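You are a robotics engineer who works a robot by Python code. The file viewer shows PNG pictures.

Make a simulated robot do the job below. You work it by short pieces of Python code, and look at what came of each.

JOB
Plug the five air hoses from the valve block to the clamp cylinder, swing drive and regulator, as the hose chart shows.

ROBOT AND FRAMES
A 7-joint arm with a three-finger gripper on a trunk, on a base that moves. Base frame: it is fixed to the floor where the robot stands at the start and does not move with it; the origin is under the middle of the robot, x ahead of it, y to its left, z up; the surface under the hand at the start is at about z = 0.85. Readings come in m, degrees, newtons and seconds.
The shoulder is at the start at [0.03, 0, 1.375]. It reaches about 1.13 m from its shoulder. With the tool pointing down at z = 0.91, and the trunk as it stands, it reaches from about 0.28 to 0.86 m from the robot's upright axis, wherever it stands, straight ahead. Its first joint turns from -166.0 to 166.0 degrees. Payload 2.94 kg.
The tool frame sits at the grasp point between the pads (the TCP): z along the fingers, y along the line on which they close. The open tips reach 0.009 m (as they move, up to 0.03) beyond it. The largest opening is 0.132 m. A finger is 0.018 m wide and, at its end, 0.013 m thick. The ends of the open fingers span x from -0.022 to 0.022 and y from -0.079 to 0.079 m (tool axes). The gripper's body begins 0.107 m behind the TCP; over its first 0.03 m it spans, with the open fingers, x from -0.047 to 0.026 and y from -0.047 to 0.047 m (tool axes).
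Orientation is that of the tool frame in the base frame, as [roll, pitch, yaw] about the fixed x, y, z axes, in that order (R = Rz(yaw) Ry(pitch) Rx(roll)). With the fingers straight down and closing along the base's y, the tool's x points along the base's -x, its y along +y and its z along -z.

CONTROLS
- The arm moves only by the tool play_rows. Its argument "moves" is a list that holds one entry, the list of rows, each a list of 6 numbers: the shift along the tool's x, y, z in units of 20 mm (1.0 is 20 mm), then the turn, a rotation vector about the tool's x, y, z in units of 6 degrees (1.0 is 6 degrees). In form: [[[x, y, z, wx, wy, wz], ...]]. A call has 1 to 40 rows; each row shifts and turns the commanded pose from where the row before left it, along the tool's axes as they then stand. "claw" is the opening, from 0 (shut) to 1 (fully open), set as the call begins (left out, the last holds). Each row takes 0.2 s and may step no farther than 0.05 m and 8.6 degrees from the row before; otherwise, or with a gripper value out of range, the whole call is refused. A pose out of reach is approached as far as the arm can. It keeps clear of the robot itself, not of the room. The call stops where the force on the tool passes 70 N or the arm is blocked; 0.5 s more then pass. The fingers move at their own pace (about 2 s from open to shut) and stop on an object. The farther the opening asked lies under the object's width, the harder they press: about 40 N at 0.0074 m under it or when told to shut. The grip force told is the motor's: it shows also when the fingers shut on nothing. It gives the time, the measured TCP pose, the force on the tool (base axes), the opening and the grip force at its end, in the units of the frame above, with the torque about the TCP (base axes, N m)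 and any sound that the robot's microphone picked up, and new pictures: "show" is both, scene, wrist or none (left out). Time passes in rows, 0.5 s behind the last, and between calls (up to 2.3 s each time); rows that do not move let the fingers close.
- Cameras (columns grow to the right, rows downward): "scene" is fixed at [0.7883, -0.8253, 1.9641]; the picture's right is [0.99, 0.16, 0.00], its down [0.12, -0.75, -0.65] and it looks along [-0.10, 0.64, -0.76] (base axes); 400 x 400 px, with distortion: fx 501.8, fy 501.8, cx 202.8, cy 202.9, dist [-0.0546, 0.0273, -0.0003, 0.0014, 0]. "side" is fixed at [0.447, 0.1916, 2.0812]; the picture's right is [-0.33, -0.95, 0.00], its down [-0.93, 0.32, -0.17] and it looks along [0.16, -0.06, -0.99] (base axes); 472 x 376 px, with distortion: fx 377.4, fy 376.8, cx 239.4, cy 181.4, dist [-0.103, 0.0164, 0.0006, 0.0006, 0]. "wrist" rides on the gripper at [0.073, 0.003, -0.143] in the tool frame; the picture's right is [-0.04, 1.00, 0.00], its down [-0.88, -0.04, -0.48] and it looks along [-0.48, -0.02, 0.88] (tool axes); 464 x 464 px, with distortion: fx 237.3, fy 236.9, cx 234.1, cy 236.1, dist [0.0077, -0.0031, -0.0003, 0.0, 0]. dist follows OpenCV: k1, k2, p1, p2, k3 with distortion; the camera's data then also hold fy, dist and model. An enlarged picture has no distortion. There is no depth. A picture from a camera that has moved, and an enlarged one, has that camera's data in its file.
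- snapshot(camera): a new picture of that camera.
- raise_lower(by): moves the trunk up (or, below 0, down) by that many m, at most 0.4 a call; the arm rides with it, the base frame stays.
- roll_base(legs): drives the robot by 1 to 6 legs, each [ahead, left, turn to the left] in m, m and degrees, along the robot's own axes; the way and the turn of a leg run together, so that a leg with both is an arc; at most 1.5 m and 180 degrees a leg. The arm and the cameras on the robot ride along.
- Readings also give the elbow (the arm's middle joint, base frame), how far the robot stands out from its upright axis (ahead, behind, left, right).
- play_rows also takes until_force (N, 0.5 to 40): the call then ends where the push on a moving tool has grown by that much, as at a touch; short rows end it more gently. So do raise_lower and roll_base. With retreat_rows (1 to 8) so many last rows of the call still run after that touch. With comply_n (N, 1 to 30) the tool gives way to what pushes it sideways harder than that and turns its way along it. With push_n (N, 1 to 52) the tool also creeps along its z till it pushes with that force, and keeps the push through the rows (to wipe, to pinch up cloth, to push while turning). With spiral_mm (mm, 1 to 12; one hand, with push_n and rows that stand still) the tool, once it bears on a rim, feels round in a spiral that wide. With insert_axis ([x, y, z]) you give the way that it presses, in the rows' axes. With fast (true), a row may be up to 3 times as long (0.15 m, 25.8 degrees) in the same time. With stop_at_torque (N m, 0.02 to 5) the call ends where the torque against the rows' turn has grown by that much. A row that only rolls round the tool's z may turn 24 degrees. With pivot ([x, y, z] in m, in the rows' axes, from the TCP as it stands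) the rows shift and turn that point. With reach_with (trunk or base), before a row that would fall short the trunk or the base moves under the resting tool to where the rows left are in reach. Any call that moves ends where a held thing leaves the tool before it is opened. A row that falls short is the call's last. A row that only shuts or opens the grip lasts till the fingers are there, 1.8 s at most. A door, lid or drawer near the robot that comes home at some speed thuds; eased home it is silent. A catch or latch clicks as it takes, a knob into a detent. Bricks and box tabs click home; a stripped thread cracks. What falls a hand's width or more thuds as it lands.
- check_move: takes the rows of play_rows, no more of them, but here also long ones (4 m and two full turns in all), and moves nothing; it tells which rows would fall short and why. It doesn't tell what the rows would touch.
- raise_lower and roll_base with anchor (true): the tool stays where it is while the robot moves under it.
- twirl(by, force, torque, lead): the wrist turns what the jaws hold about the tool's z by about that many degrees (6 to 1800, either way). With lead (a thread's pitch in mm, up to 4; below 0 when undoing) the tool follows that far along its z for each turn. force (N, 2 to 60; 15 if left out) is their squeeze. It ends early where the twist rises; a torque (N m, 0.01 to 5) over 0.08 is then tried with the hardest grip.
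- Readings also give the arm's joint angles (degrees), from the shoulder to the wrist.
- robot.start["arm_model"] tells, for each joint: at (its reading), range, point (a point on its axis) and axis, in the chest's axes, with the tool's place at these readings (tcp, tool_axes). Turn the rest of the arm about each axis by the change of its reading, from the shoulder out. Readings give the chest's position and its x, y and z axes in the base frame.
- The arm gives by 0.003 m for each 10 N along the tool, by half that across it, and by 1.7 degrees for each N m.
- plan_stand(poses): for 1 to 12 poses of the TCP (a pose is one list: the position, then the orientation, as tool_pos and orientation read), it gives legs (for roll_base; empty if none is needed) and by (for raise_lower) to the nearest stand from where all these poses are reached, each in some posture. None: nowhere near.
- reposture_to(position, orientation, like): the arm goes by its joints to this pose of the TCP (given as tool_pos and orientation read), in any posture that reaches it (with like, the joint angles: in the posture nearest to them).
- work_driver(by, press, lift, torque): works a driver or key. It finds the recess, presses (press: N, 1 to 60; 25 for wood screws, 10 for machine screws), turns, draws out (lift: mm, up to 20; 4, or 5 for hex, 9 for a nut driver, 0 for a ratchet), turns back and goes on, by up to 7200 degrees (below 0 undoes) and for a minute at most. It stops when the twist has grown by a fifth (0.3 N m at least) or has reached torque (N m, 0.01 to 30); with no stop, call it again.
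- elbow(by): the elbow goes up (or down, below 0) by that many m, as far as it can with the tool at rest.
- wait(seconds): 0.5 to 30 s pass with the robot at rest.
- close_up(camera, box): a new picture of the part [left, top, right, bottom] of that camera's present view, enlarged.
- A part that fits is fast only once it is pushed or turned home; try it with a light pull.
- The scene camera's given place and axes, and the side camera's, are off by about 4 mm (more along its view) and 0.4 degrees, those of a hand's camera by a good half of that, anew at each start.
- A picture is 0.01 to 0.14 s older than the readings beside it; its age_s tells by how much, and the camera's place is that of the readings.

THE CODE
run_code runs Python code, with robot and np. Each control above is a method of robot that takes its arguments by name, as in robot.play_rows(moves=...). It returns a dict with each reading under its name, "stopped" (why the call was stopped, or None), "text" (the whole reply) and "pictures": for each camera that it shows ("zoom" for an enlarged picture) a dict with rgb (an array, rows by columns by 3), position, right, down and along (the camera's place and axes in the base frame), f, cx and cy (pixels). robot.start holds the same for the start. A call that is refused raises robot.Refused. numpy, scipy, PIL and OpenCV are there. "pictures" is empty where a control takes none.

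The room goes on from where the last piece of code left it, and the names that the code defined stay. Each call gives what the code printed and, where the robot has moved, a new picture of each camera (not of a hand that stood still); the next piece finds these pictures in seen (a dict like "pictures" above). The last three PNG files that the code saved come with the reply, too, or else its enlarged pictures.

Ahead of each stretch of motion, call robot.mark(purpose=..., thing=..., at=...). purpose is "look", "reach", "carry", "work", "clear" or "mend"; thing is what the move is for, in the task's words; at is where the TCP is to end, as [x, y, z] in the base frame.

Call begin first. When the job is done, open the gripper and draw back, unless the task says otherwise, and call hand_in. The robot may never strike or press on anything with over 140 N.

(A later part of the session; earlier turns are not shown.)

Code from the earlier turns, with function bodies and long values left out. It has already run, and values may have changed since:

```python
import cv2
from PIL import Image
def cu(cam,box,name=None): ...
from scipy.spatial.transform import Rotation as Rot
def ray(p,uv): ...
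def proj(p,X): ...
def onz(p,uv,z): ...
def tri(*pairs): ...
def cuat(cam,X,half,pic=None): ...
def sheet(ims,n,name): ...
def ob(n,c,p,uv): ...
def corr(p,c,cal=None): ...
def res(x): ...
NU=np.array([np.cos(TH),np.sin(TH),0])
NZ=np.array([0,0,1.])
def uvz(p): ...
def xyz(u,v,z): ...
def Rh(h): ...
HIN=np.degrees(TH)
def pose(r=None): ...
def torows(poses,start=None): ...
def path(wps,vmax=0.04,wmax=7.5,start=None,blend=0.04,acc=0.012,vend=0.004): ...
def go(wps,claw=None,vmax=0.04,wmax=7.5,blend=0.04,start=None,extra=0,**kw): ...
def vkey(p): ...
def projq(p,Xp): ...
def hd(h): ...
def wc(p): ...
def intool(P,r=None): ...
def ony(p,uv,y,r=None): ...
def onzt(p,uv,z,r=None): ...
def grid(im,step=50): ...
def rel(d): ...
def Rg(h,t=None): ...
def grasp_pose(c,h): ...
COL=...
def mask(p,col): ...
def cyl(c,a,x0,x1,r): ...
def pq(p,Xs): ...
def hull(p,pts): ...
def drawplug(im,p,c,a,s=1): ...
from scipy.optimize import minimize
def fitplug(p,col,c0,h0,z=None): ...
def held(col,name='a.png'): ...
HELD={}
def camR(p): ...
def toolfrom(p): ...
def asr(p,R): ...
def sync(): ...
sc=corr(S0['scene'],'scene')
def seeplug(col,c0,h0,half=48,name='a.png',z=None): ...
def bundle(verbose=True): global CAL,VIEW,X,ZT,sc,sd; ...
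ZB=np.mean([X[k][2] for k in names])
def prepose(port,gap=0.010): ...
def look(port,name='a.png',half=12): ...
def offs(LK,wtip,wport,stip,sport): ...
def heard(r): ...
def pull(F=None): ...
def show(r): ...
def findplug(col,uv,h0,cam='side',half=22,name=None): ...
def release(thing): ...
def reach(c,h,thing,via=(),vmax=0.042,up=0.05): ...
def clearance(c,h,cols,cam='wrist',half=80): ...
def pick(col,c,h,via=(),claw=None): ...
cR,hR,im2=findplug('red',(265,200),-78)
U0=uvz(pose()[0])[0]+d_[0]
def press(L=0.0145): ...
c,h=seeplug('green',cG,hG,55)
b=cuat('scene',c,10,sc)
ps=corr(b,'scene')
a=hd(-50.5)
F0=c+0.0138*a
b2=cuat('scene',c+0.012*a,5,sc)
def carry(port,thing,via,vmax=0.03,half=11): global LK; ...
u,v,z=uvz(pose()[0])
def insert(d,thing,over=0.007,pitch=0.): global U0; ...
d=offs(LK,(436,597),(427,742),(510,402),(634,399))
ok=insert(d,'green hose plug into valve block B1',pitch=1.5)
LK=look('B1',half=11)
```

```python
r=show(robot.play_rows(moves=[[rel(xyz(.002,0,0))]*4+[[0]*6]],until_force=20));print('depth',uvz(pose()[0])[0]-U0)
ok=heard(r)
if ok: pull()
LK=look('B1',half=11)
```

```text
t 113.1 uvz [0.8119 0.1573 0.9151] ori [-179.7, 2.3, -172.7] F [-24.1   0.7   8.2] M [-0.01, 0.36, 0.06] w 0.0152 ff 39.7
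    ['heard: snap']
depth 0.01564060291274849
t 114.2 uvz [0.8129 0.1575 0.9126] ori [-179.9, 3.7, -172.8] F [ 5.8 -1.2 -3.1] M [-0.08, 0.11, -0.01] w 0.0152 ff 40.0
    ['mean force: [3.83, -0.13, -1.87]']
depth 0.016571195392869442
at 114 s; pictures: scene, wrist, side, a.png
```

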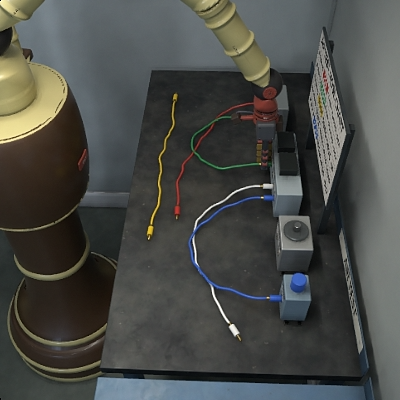

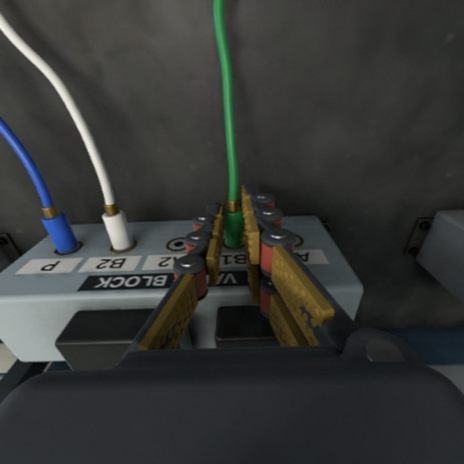

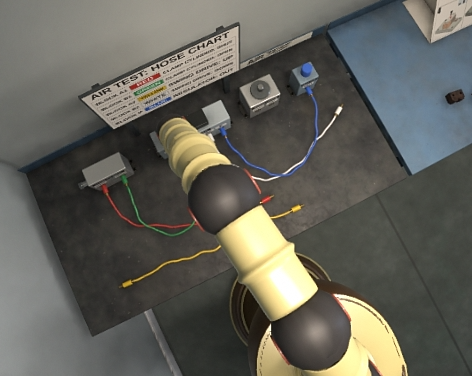

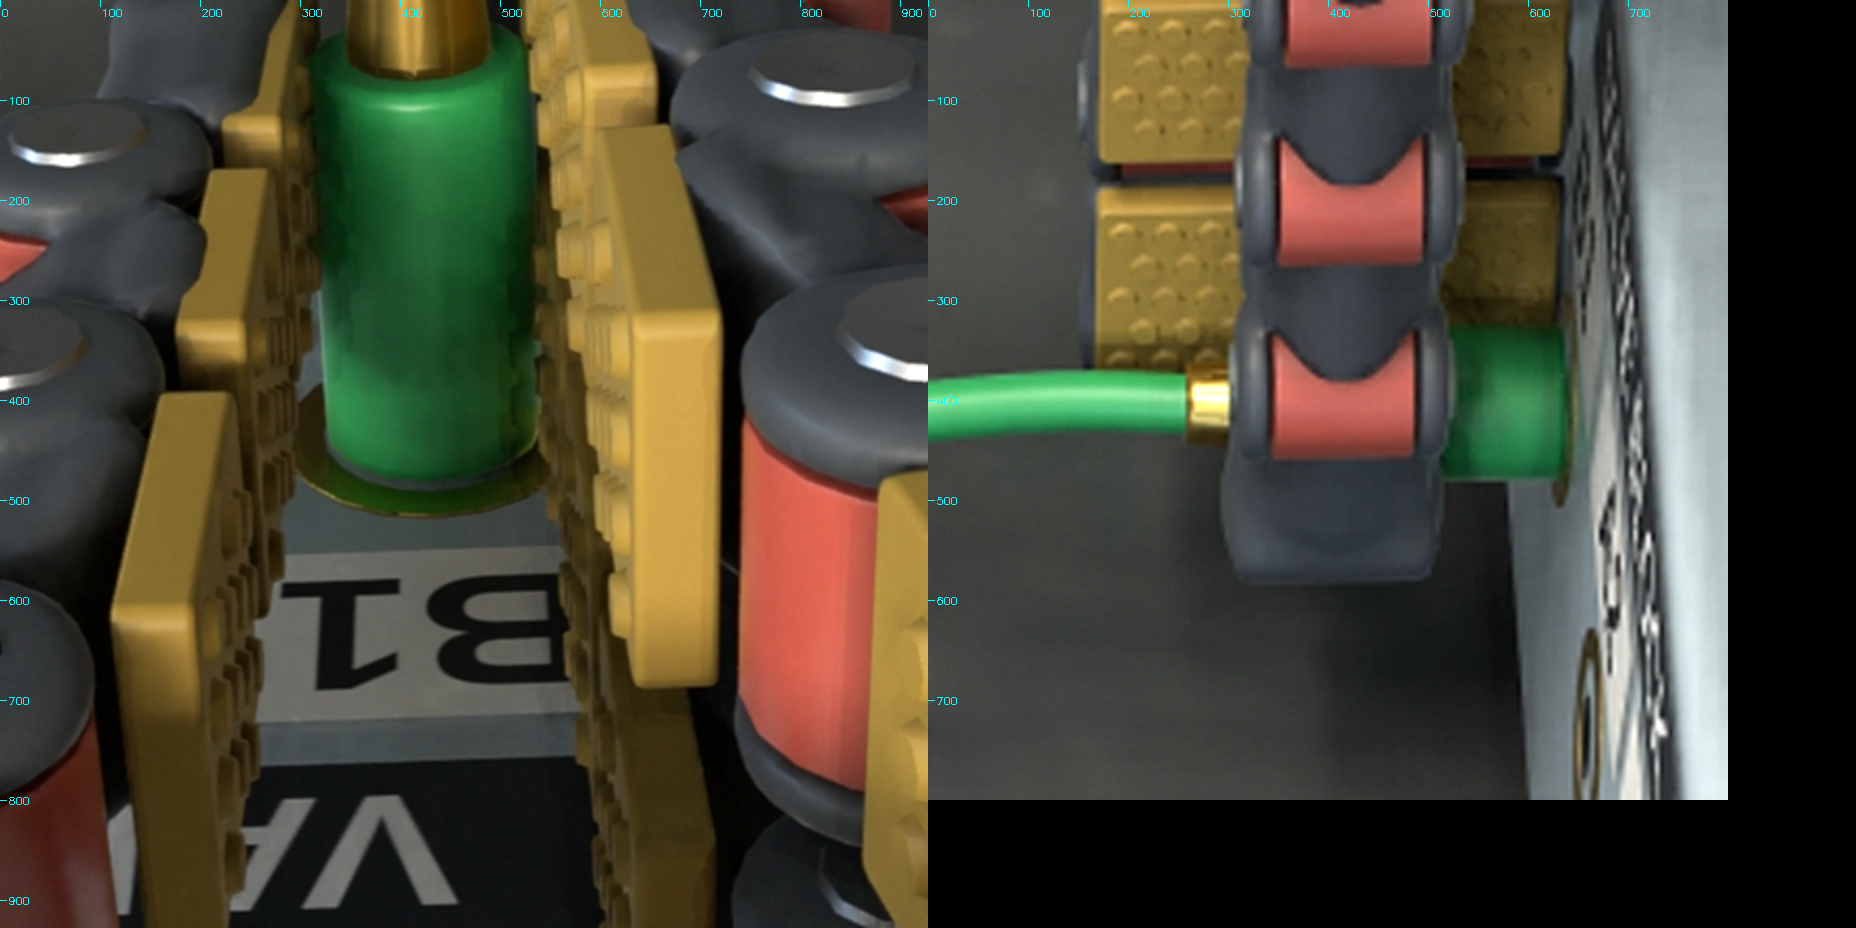

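```python
release('green hose plug in B1')
r=reach(cR,hR,'red hose, right plug')
c,h=seeplug('red',cR,hR,60)
```

```text
t 116.3 uvz [0.8111 0.1575 0.9146] ori [-179.9, 3.6, -172.8] F [-0.5  0.4 -0.3] M [-0.02, -0.03, -0.01] w 0.0274 ff 0.0
    ['mean force: [0.75, -0.09, -0.45]']
t 120.4 uvz [0.5607 0.0056 0.9063] ori [179.9, 2.5, 99.5] F [ 0.3 -0.7  0.1] M [-0.02, 0.02, -0.01] w 0.0274 ff 0.1
red plug uvz [ 0.5642 -0.0063  0.8566] h -80.3 in tool [-0.0091  0.0032  0.0504] moved [-0.2 -0.7  0. ] tcp [0.5602 0.0048 0.9066]
at 120 s; pictures: scene, wrist, side, a.png
```

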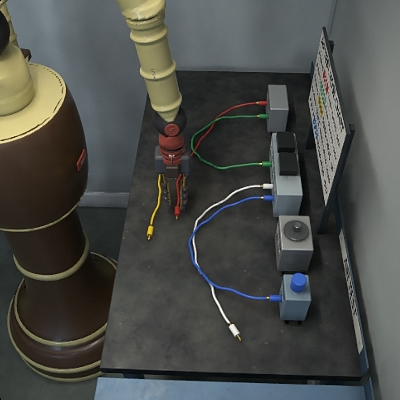

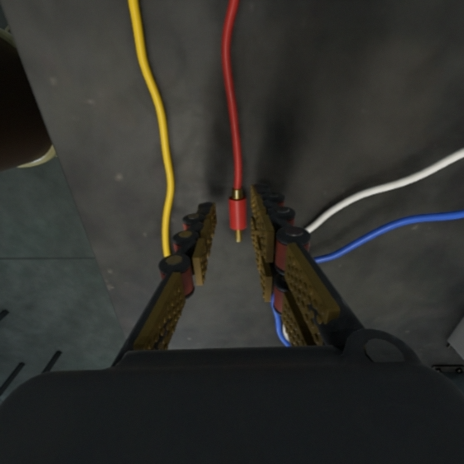

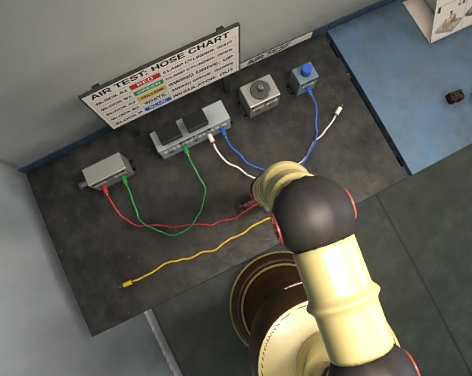

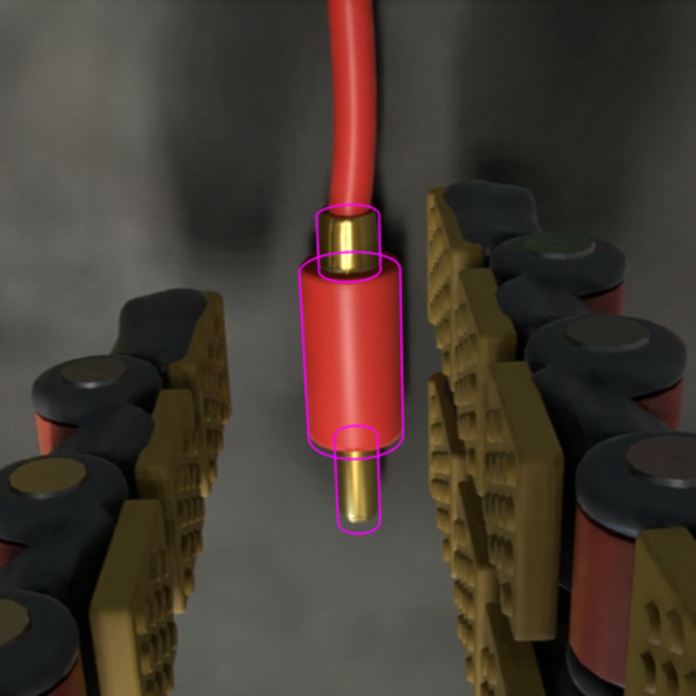

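```python
PT=np.array([-0.0099,0,0.0252])
if pick('red',c,h):
    import shutil;shutil.copy('a.png','c.png')
    u,v,z=uvz(pose()[0])
    carry('A1','red hose to valve block A1',[(u-.005,v+.01,z+.05,-80),(.58,.14,.975,-45),(.70,.205,.985,-5),(.765,.205,.96,HIN)])
```

```text
t 121.3 uvz [0.5648 0.0054 0.8808] ori [-179.9, 2.5, 99.5] F [-0.7 -0.  -0.7] M [0.02, 0.0, 0.01] w 0.0274 ff 0.0
red plug uvz [ 0.5629 -0.0061  0.8566] h -80.4 in tool [-0.0098 -0.0009  0.0251] moved [-1.2  0.1  0. ] tcp [0.5634 0.0048 0.8812]
err [ 0.0001 -0.0009 -0.0001]
t 122.5 uvz [0.5652 0.0052 0.8811] ori [-179.9, 2.5, 99.5] F [ 0.8  0.4 -0.4] M [0.03, -0.02, 0.0] w 0.0148 ff 37.8
    ['mean force: [0.0, -0.11, 0.28]']
red plug uvz [ 0.5645 -0.0105  0.8566] h -82.2 in tool [-0.0126 -0.0002  0.0245] moved [-0.1 -2.6  0.8] tcp [0.5641 0.0031 0.8805]
yaw in hand -1.8
t 126.8 uvz [0.7843 0.2066 0.9155] ori [-179.9, 2.5, -172.7] F [ 0.7 -0.2 -0.1] M [-0.02, -0.01, 0.03] w 0.0148 ff 40.0
at 127 s; pictures: scene, wrist, side, b.png, c.png, a.png
```

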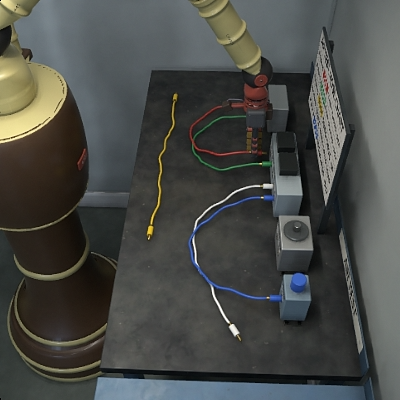

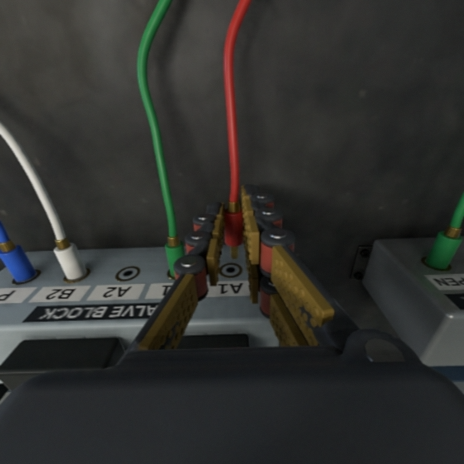

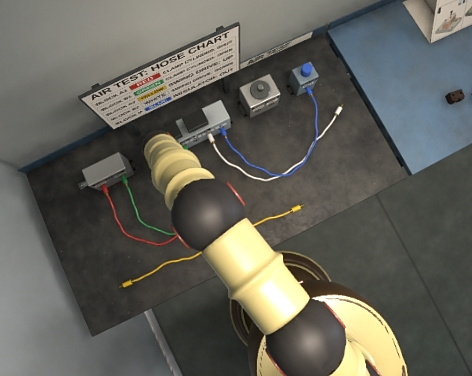

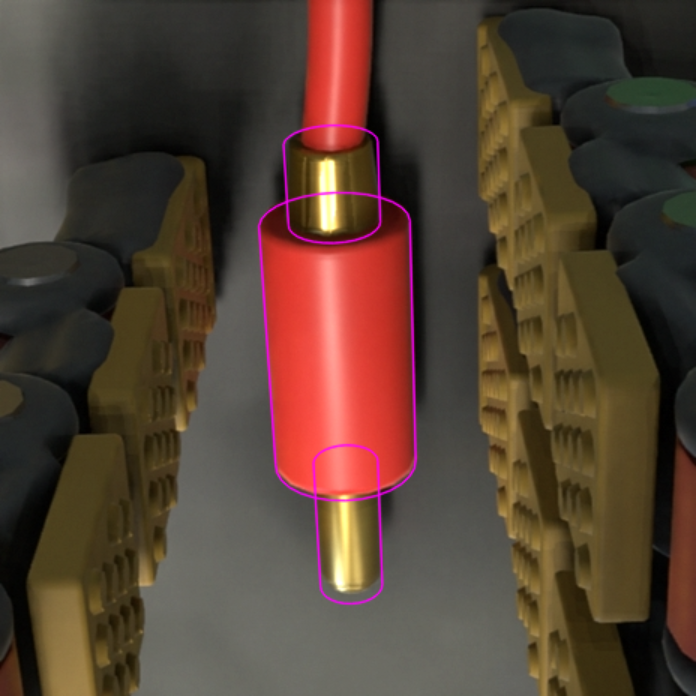

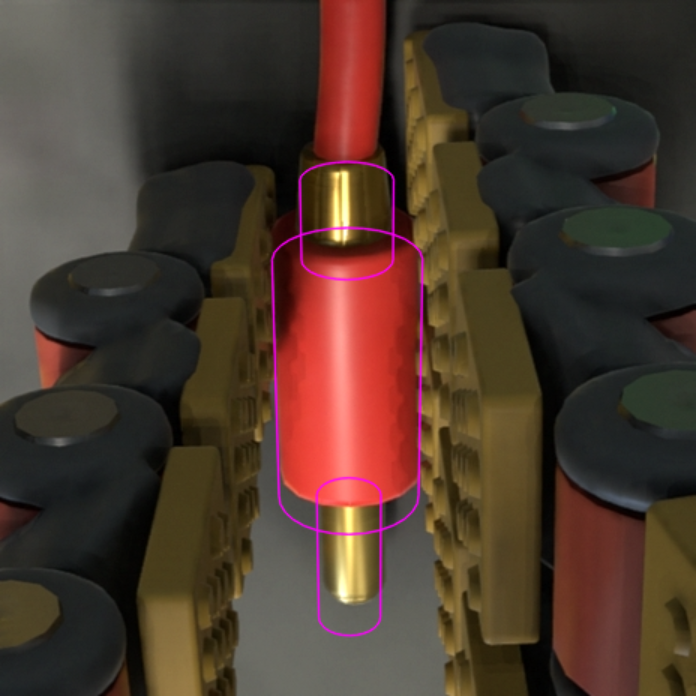

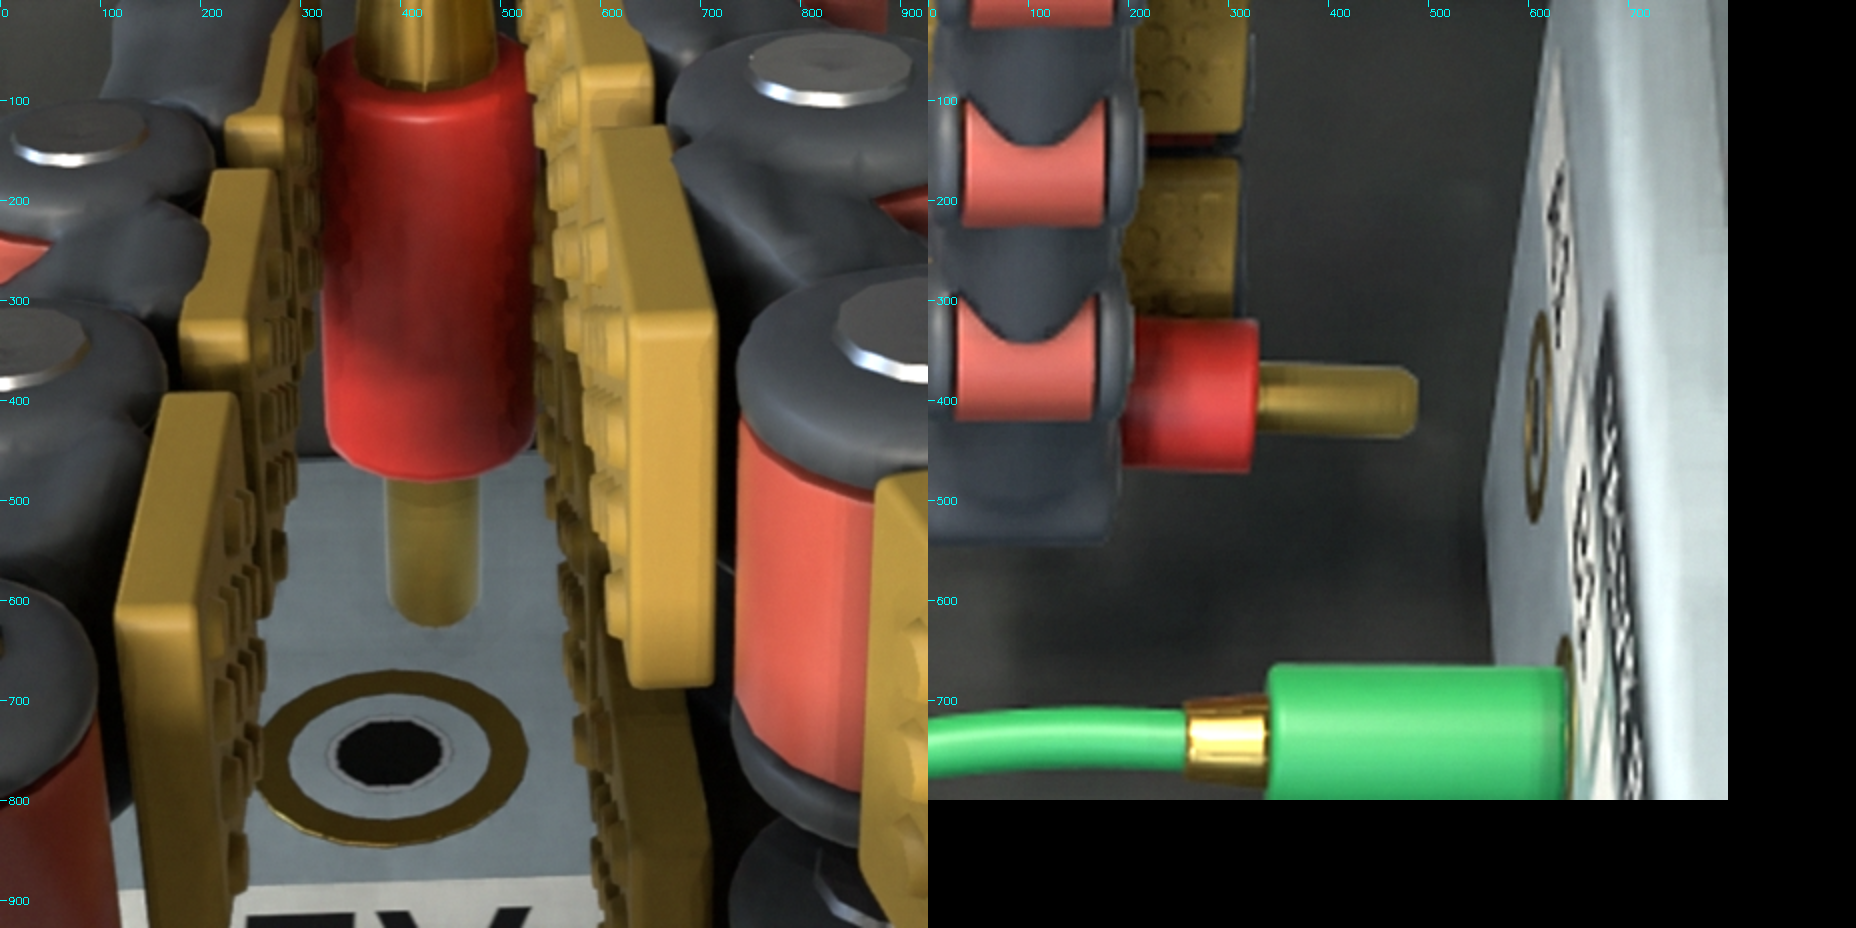

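```python
d=offs(LK,(435,611),(390,753),(490,403),(609,417))
ok=insert(d,'red hose plug into valve block A1',over=0.010);print(ok)
if ok: pull()
LK=look('A1',half=11)
cW,hW,im=findplug('white',(339,110),-60);sheet([im],1,'b.png')
```

```text
tip [0.8235 0.2065 0.8915] [0.0, 0.0] in tool [-0.0393 -0.0007  0.026 ] port [0.8348 0.2027 0.8937] [0.0001, 0.0001] port-tip uvz mm [11.3 -3.8  2.2]
t 128.5 uvz [0.8002 0.2021 0.9173] ori [-179.8, 2.2, -172.6] F [-6.   1.4  2.3] M [0.03, -0.01, 0.04] w 0.0148 ff 39.7
depth 0.005764701720462839
t 130.2 uvz [0.8119 0.2025 0.9162] ori [-179.7, 1.1, -172.6] F [-16.8   1.9   6.2] M [0.02, 0.3, 0.12] w 0.0148 ff 39.7
    ['heard: snap']
depth 0.01749899123367693
True
t 131.3 uvz [0.8115 0.2023 0.916 ] ori [-179.8, 2.2, -172.7] F [ 3.9  0.3 -3.5] M [0.0, 0.05, 0.09] w 0.0148 ff 39.8
    ['mean force: [3.62, 1.79, -2.86]']
depth 0.017077007041525816
white side [ 0.7271 -0.3673  0.8566] -50.8
at 131 s; pictures: scene, wrist, side, a.png, b.png
```

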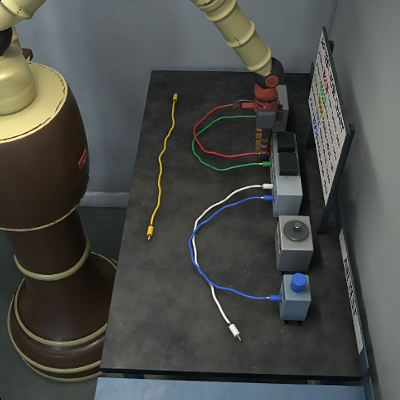

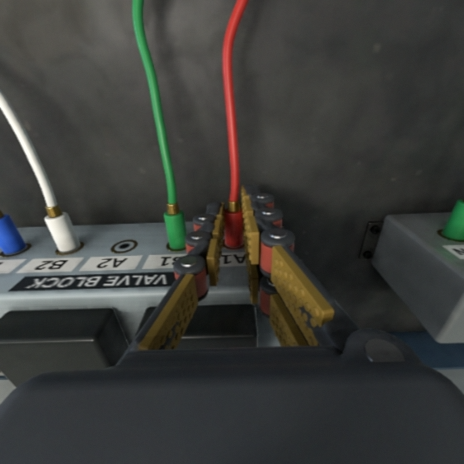

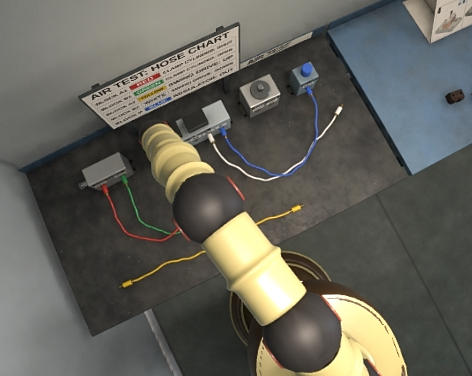

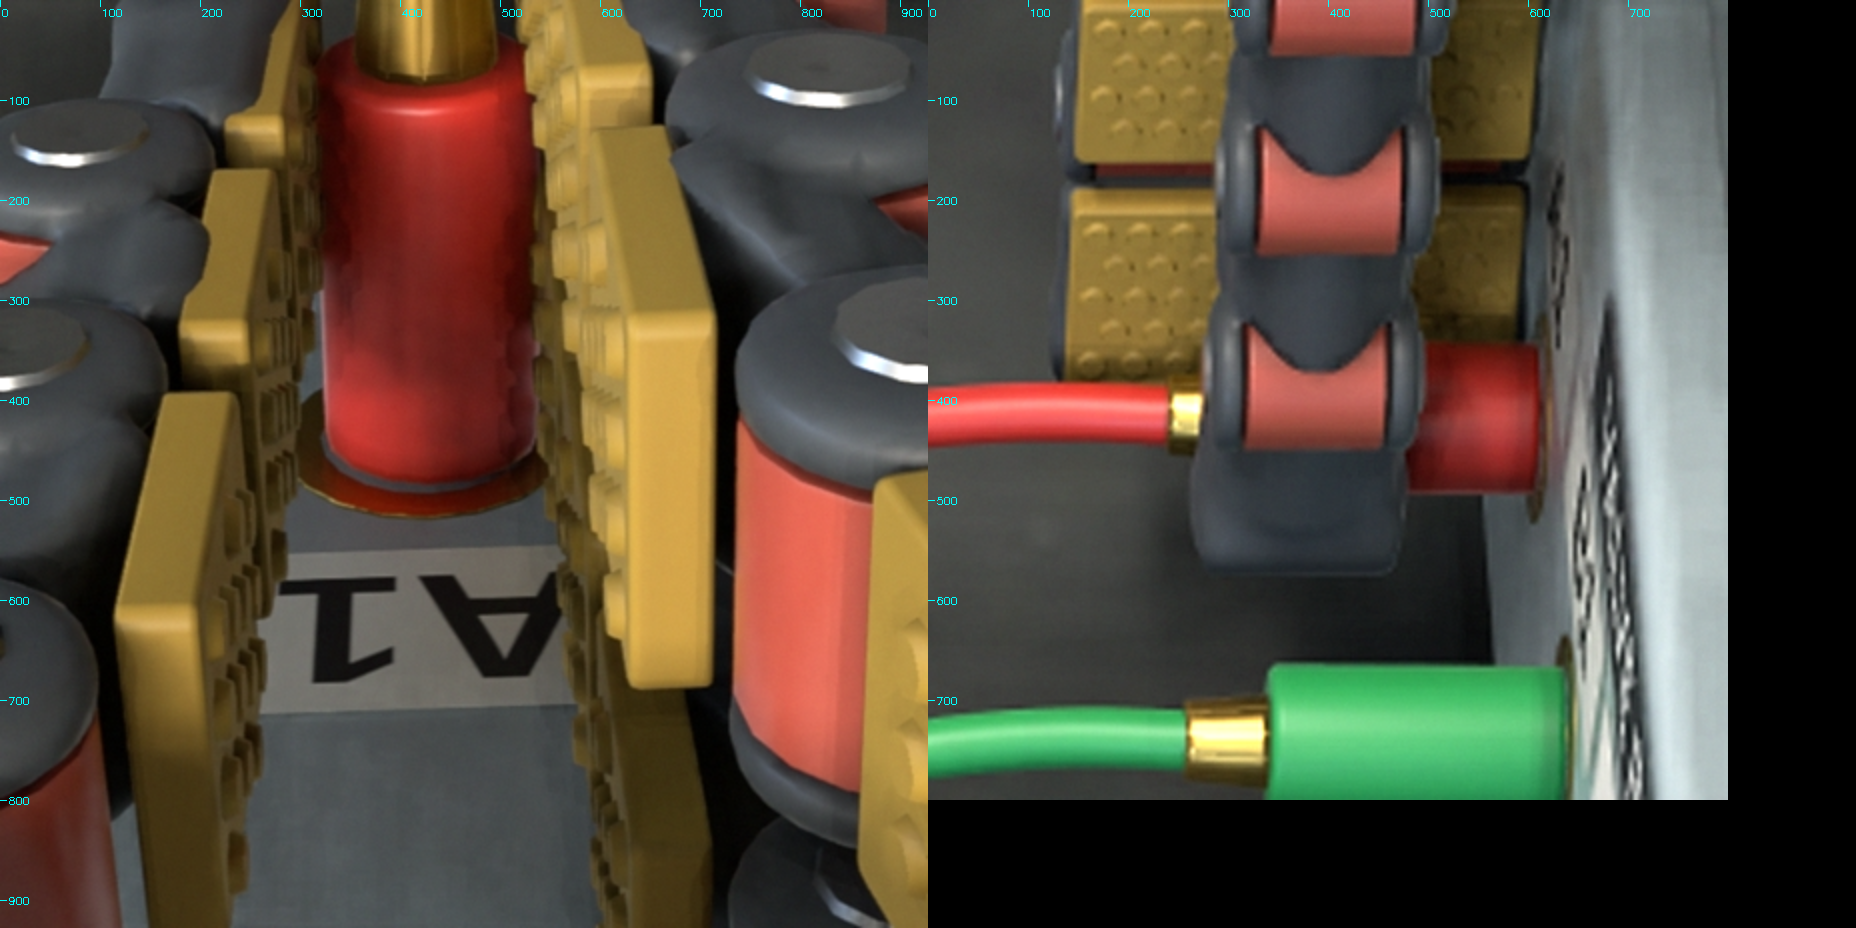

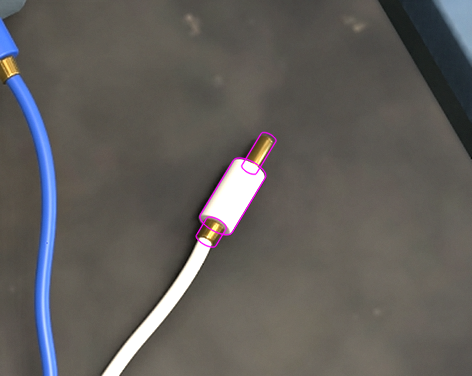

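```python
release('red hose plug in A1')
r=reach(cW,hW,'white hose, right plug',via=[(xyz(.76,.13,.985),Rg(0))])
c,h=seeplug('white',cW,hW,60)
```

```text
t 133.2 uvz [0.812  0.202  0.9161] ori [-179.8, 2.1, -172.6] F [-0.3  0.2  0. ] M [0.0, -0.01, -0.03] w 0.028 ff 0.0
    ['mean force: [-0.27, 0.26, -0.17]']
t 138.0 uvz [ 0.7162 -0.3592  0.9022] ori [-179.9, 2.5, 129.3] F [-0.7  0.1 -0.2] M [0.0, -0.02, 0.02] w 0.028 ff 0.1
white plug uvz [ 0.7268 -0.3706  0.8566] h -44.8 in tool [-0.0135  0.0019  0.0474] moved [-0.3 -3.4  0. ] tcp [ 0.7169 -0.3585  0.9034]
at 138 s; pictures: scene, wrist, side, a.png
```

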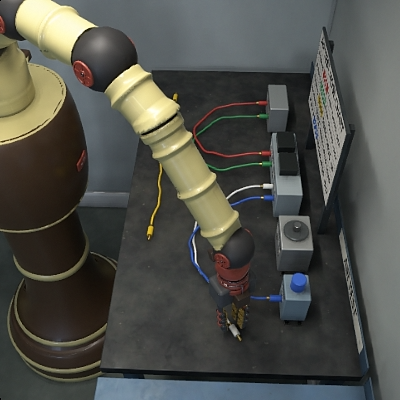

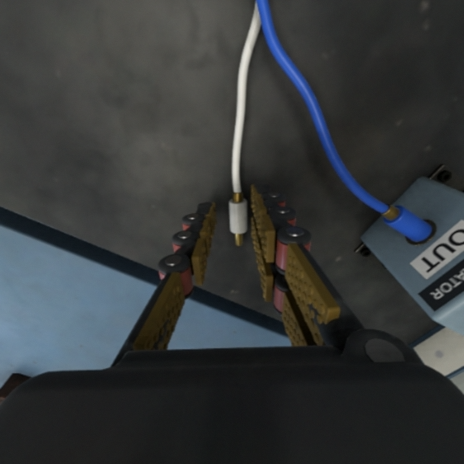

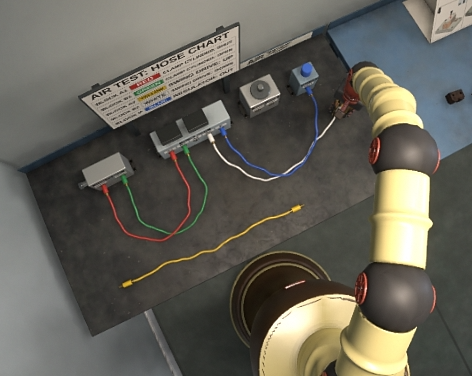

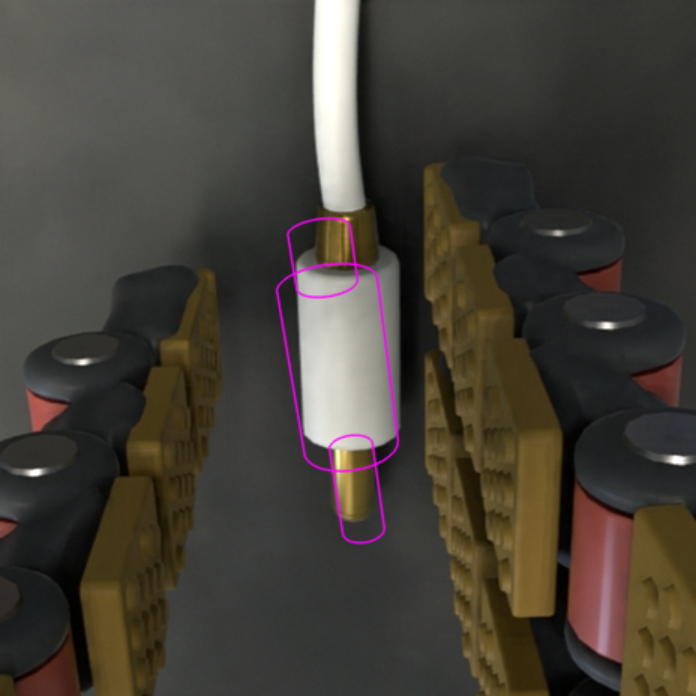

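```python
from scipy.ndimage import map_coordinates
_fit0=fitplug
def fitplug(p,col,c0,h0,z=None):
    z=ZB if z is None else z
    c1,h1,_=_fit0(p,col,c0,h0,z)
    lab=cv2.GaussianBlur(cv2.cvtColor(p['rgb'],cv2.COLOR_RGB2LAB).astype(np.float32),(0,0),1.0)
    ch=[lab[...,0]*(1 if col=='white' else .3),lab[...,1],lab[...,2]]
    def score(x):
        c=np.array([c1[0]+x[0]/1000,c1[1]+x[1]/1000,z]);H=hull(p,cyl(c,hd(x[2]),-.0133,.0133,.0073));Hn=np.roll(H,-1,0)
        L=np.linalg.norm(Hn-H,axis=1);s=np.concatenate([[0],np.cumsum(L)]);t=np.linspace(0,s[-1],120,endpoint=False);i=np.clip(np.searchsorted(s,t,'right')-1,0,len(L)-1)
        dv=(Hn-H)[i]/np.maximum(L[i],1e-6)[:,None];P=H[i]+dv*(t-s[i])[:,None];N=np.stack([dv[:,1],-dv[:,0]],1)
        e=0
        for k in ch:
            a=map_coordinates(k,(P+2.5*N)[:,::-1].T,order=1,mode='nearest');b=map_coordinates(k,(P-2.5*N)[:,::-1].T,order=1,mode='nearest');e=e+(a-b)**2
        return -np.sqrt(np.sqrt(e)).mean()
    cand=sorted(((score([a,b,h0+d]),a,b,h0+d) for a in np.arange(-3,3.1,.6) for b in np.arange(-3,3.1,.6) for d in(-4,-2,0,2,4,h1-h0)))[:4]
    x=min((minimize(score,k[1:],method='Nelder-Mead',options={'initial_simplex':np.array(k[1:])+np.vstack([np.zeros(3),np.diag([.4,.4,1.5])]),'xatol':.03,'fatol':.001}) for k in cand),key=lambda s:s.fun).x
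    c=np.array([c1[0]+x[0]/1000,c1[1]+x[1]/1000,z]);h=x[2]
    im=cv2.convertScaleAbs(p['rgb'],alpha=1.3);drawplug(im,p,c,hd(h));return c,h,im
COL['white']=lambda h,s,v:(s<50)&(v>92)
c,h=seeplug('white',cW,hW,60)
```

```text
white plug uvz [ 0.7264 -0.3671  0.8566] h -51.1 in tool [-0.0103  0.0035  0.0473] moved [-0.6  0.2  0. ] tcp [ 0.7169 -0.3585  0.9034]
at 138 s; pictures: a.png
```

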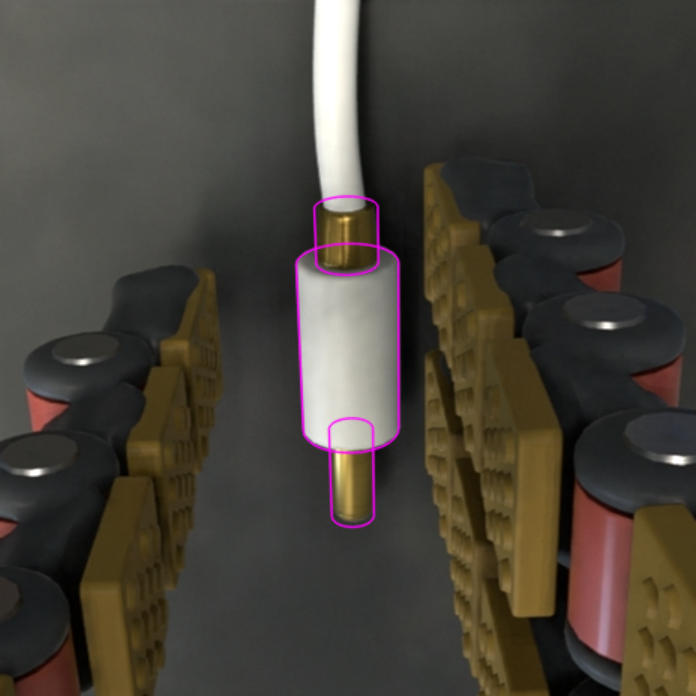

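```python
pick('white',c,h)
```

```text
t 139.1 uvz [ 0.7207 -0.3577  0.8809] ori [-179.7, 2.3, 128.9] F [-0.1  0.1 -0.2] M [0.0, 0.01, 0.0] w 0.028 ff 0.0
white plug uvz [ 0.7264 -0.3688  0.8566] h -50.9 in tool [-0.0107  0.0005  0.026 ] moved [-0.1 -1.7  0. ] tcp [ 0.7197 -0.359   0.8822]
err [-0.0008  0.0005  0.0008]
t 140.2 uvz [ 0.7207 -0.3579  0.8808] ori [-179.9, 2.2, 128.4] F [-0.6 -0.1 -0.6] M [-0.01, -0.02, -0.02] w 0.015 ff 33.3
    ['mean force: [-0.04, -0.08, 0.02]']
white plug uvz [ 0.7276 -0.3714  0.8566] h -51.9 in tool [-0.0144 -0.0001  0.0257] moved [ 2.2 -3.9 -0.3] tcp [ 0.7198 -0.3581  0.8817]
yaw in hand -0.3
at 140 s; pictures: scene, wrist, side, b.png, a.png
```

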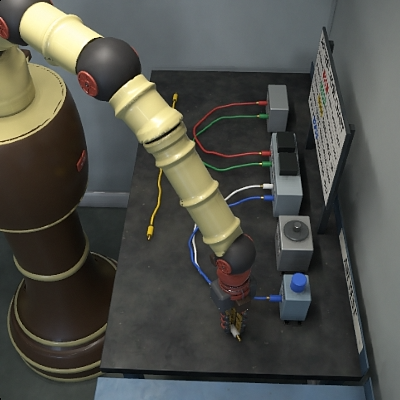

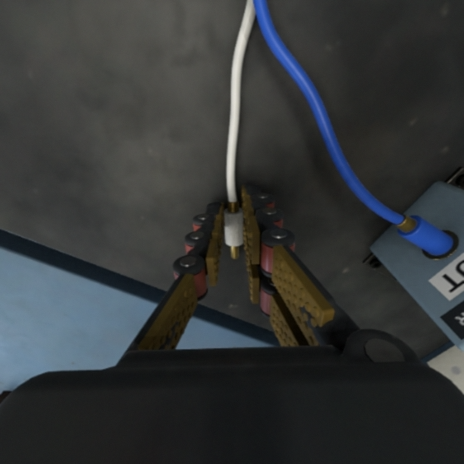

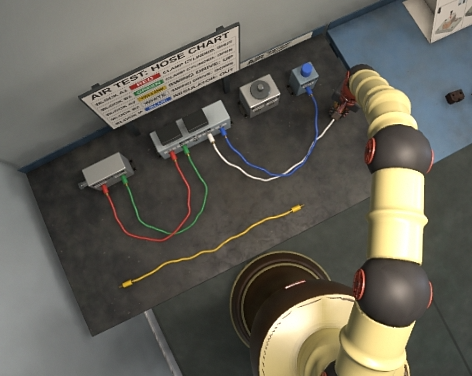

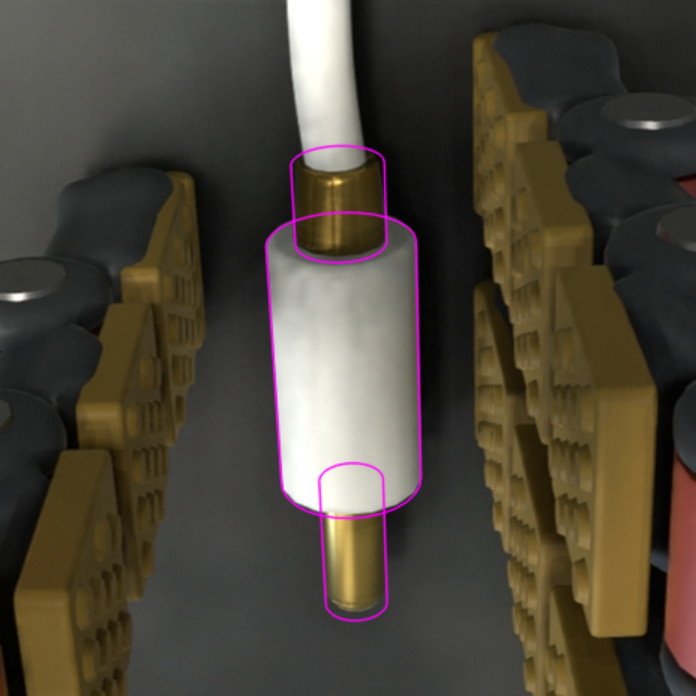

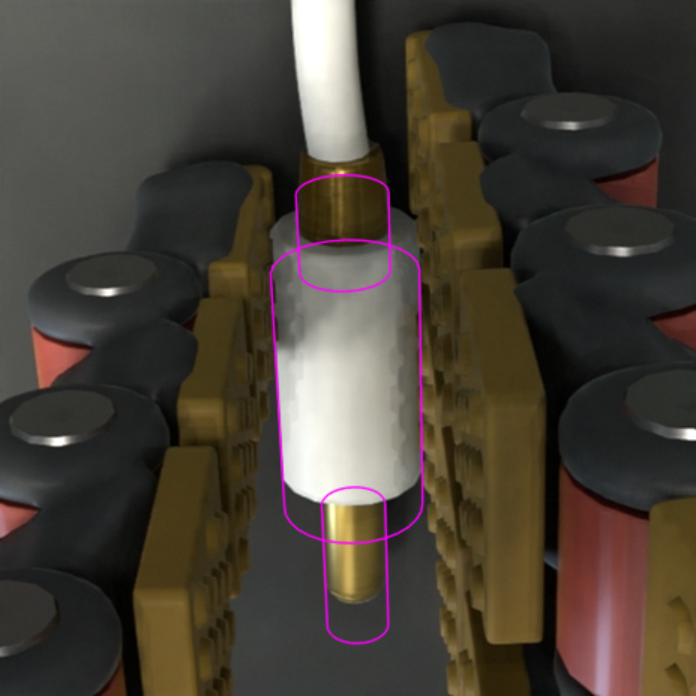

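```python
HELD['c']=np.array([-0.0103,0,0.0255])
u,v,z=uvz(pose()[0])
carry('DOWN','white hose to swing drive DOWN',[(u-.012,v+.008,z+.05,-52),(.635,-.23,.975,-45),(.68,-.125,.99,-8),(.76,-.112,.955,HIN)],half=13)
```

```text
t 145.1 uvz [ 0.7856 -0.1119  0.9169] ori [-179.9, 2.6, -172.4] F [-0.3  0.1  0.4] M [0.01, 0.03, 0.0] w 0.015 ff 39.9
at 145 s; pictures: scene, wrist, side, a.png
```

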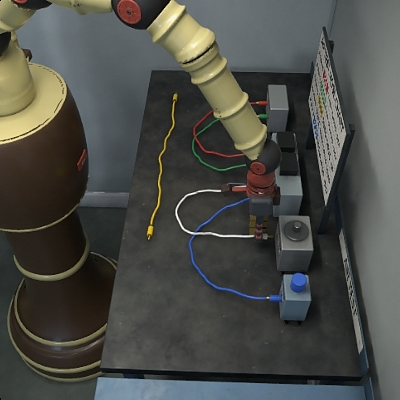

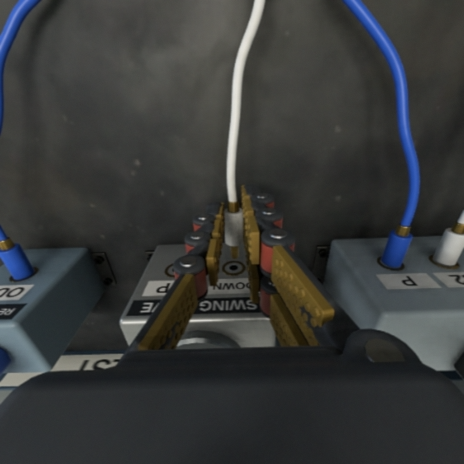

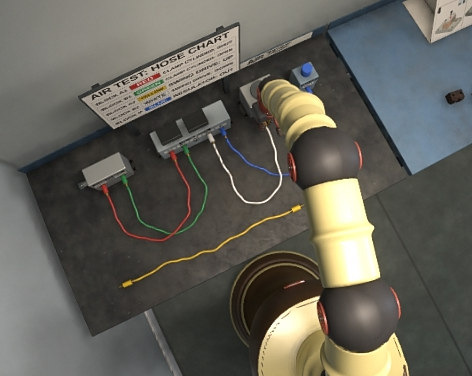

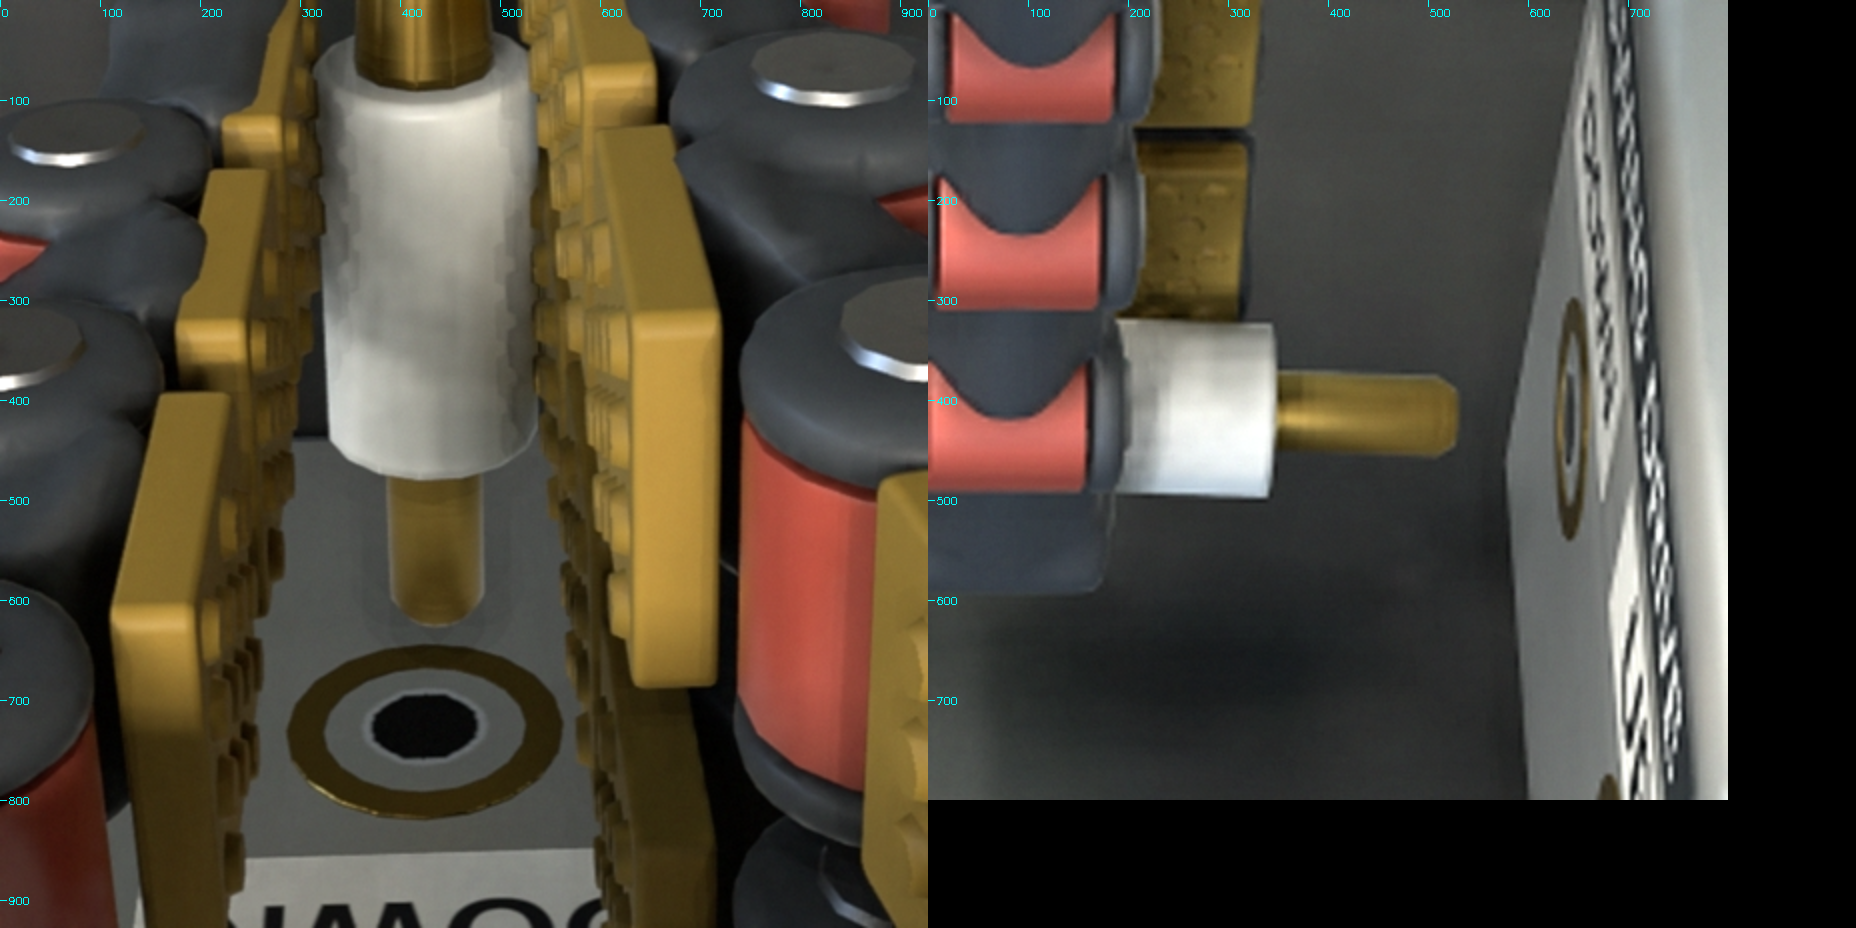

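```python
d=offs(LK,(437,610),(425,726),(531,417),(643,419))
ok=insert(d,'white hose plug into swing drive DOWN',over=0.010);print(ok)
if ok: pull()
LK=look('DOWN',half=13)
cY,hY,im=findplug('yellow',(296,208),-85);cYA,hYA,im2=findplug('yellow',(127,283),95);sheet([im,im2],2,'b.png')
```

```text
tip [ 0.8274 -0.1109  0.8914] [0.0001, 0.0001] in tool [-0.0404 -0.0006  0.0275] port [ 0.8368 -0.1121  0.8932] [0.0001, 0.0001] port-tip uvz mm [ 9.4 -1.2  1.8]
t 146.6 uvz [ 0.8011 -0.113   0.9185] ori [-180.0, 2.1, -172.3] F [-3.5  1.8 -2.4] M [0.01, 0.11, 0.07] w 0.015 ff 39.8
depth 0.005829992106103465
t 148.2 uvz [ 0.8116 -0.1127  0.9189] ori [180.0, 1.5, -172.3] F [-17.4   0.5   4.3] M [0.0, 0.34, 0.1] w 0.015 ff 40.2
    ['heard: snap']
depth 0.01634865424878107
True
t 149.3 uvz [ 0.8111 -0.1127  0.9185] ori [-179.9, 2.4, -172.3] F [ 4.6  2.4 -4.8] M [0.08, 0.05, 0.12] w 0.015 ff 39.9
    ['mean force: [3.43, 3.59, -3.92]']
depth 0.0158400459608109
yellow side [ 0.4948 -0.0803  0.8566] -85.0
yellow side [0.5169 0.5121 0.8566] 95.2
at 149 s; pictures: scene, wrist, side, a.png, b.png
```

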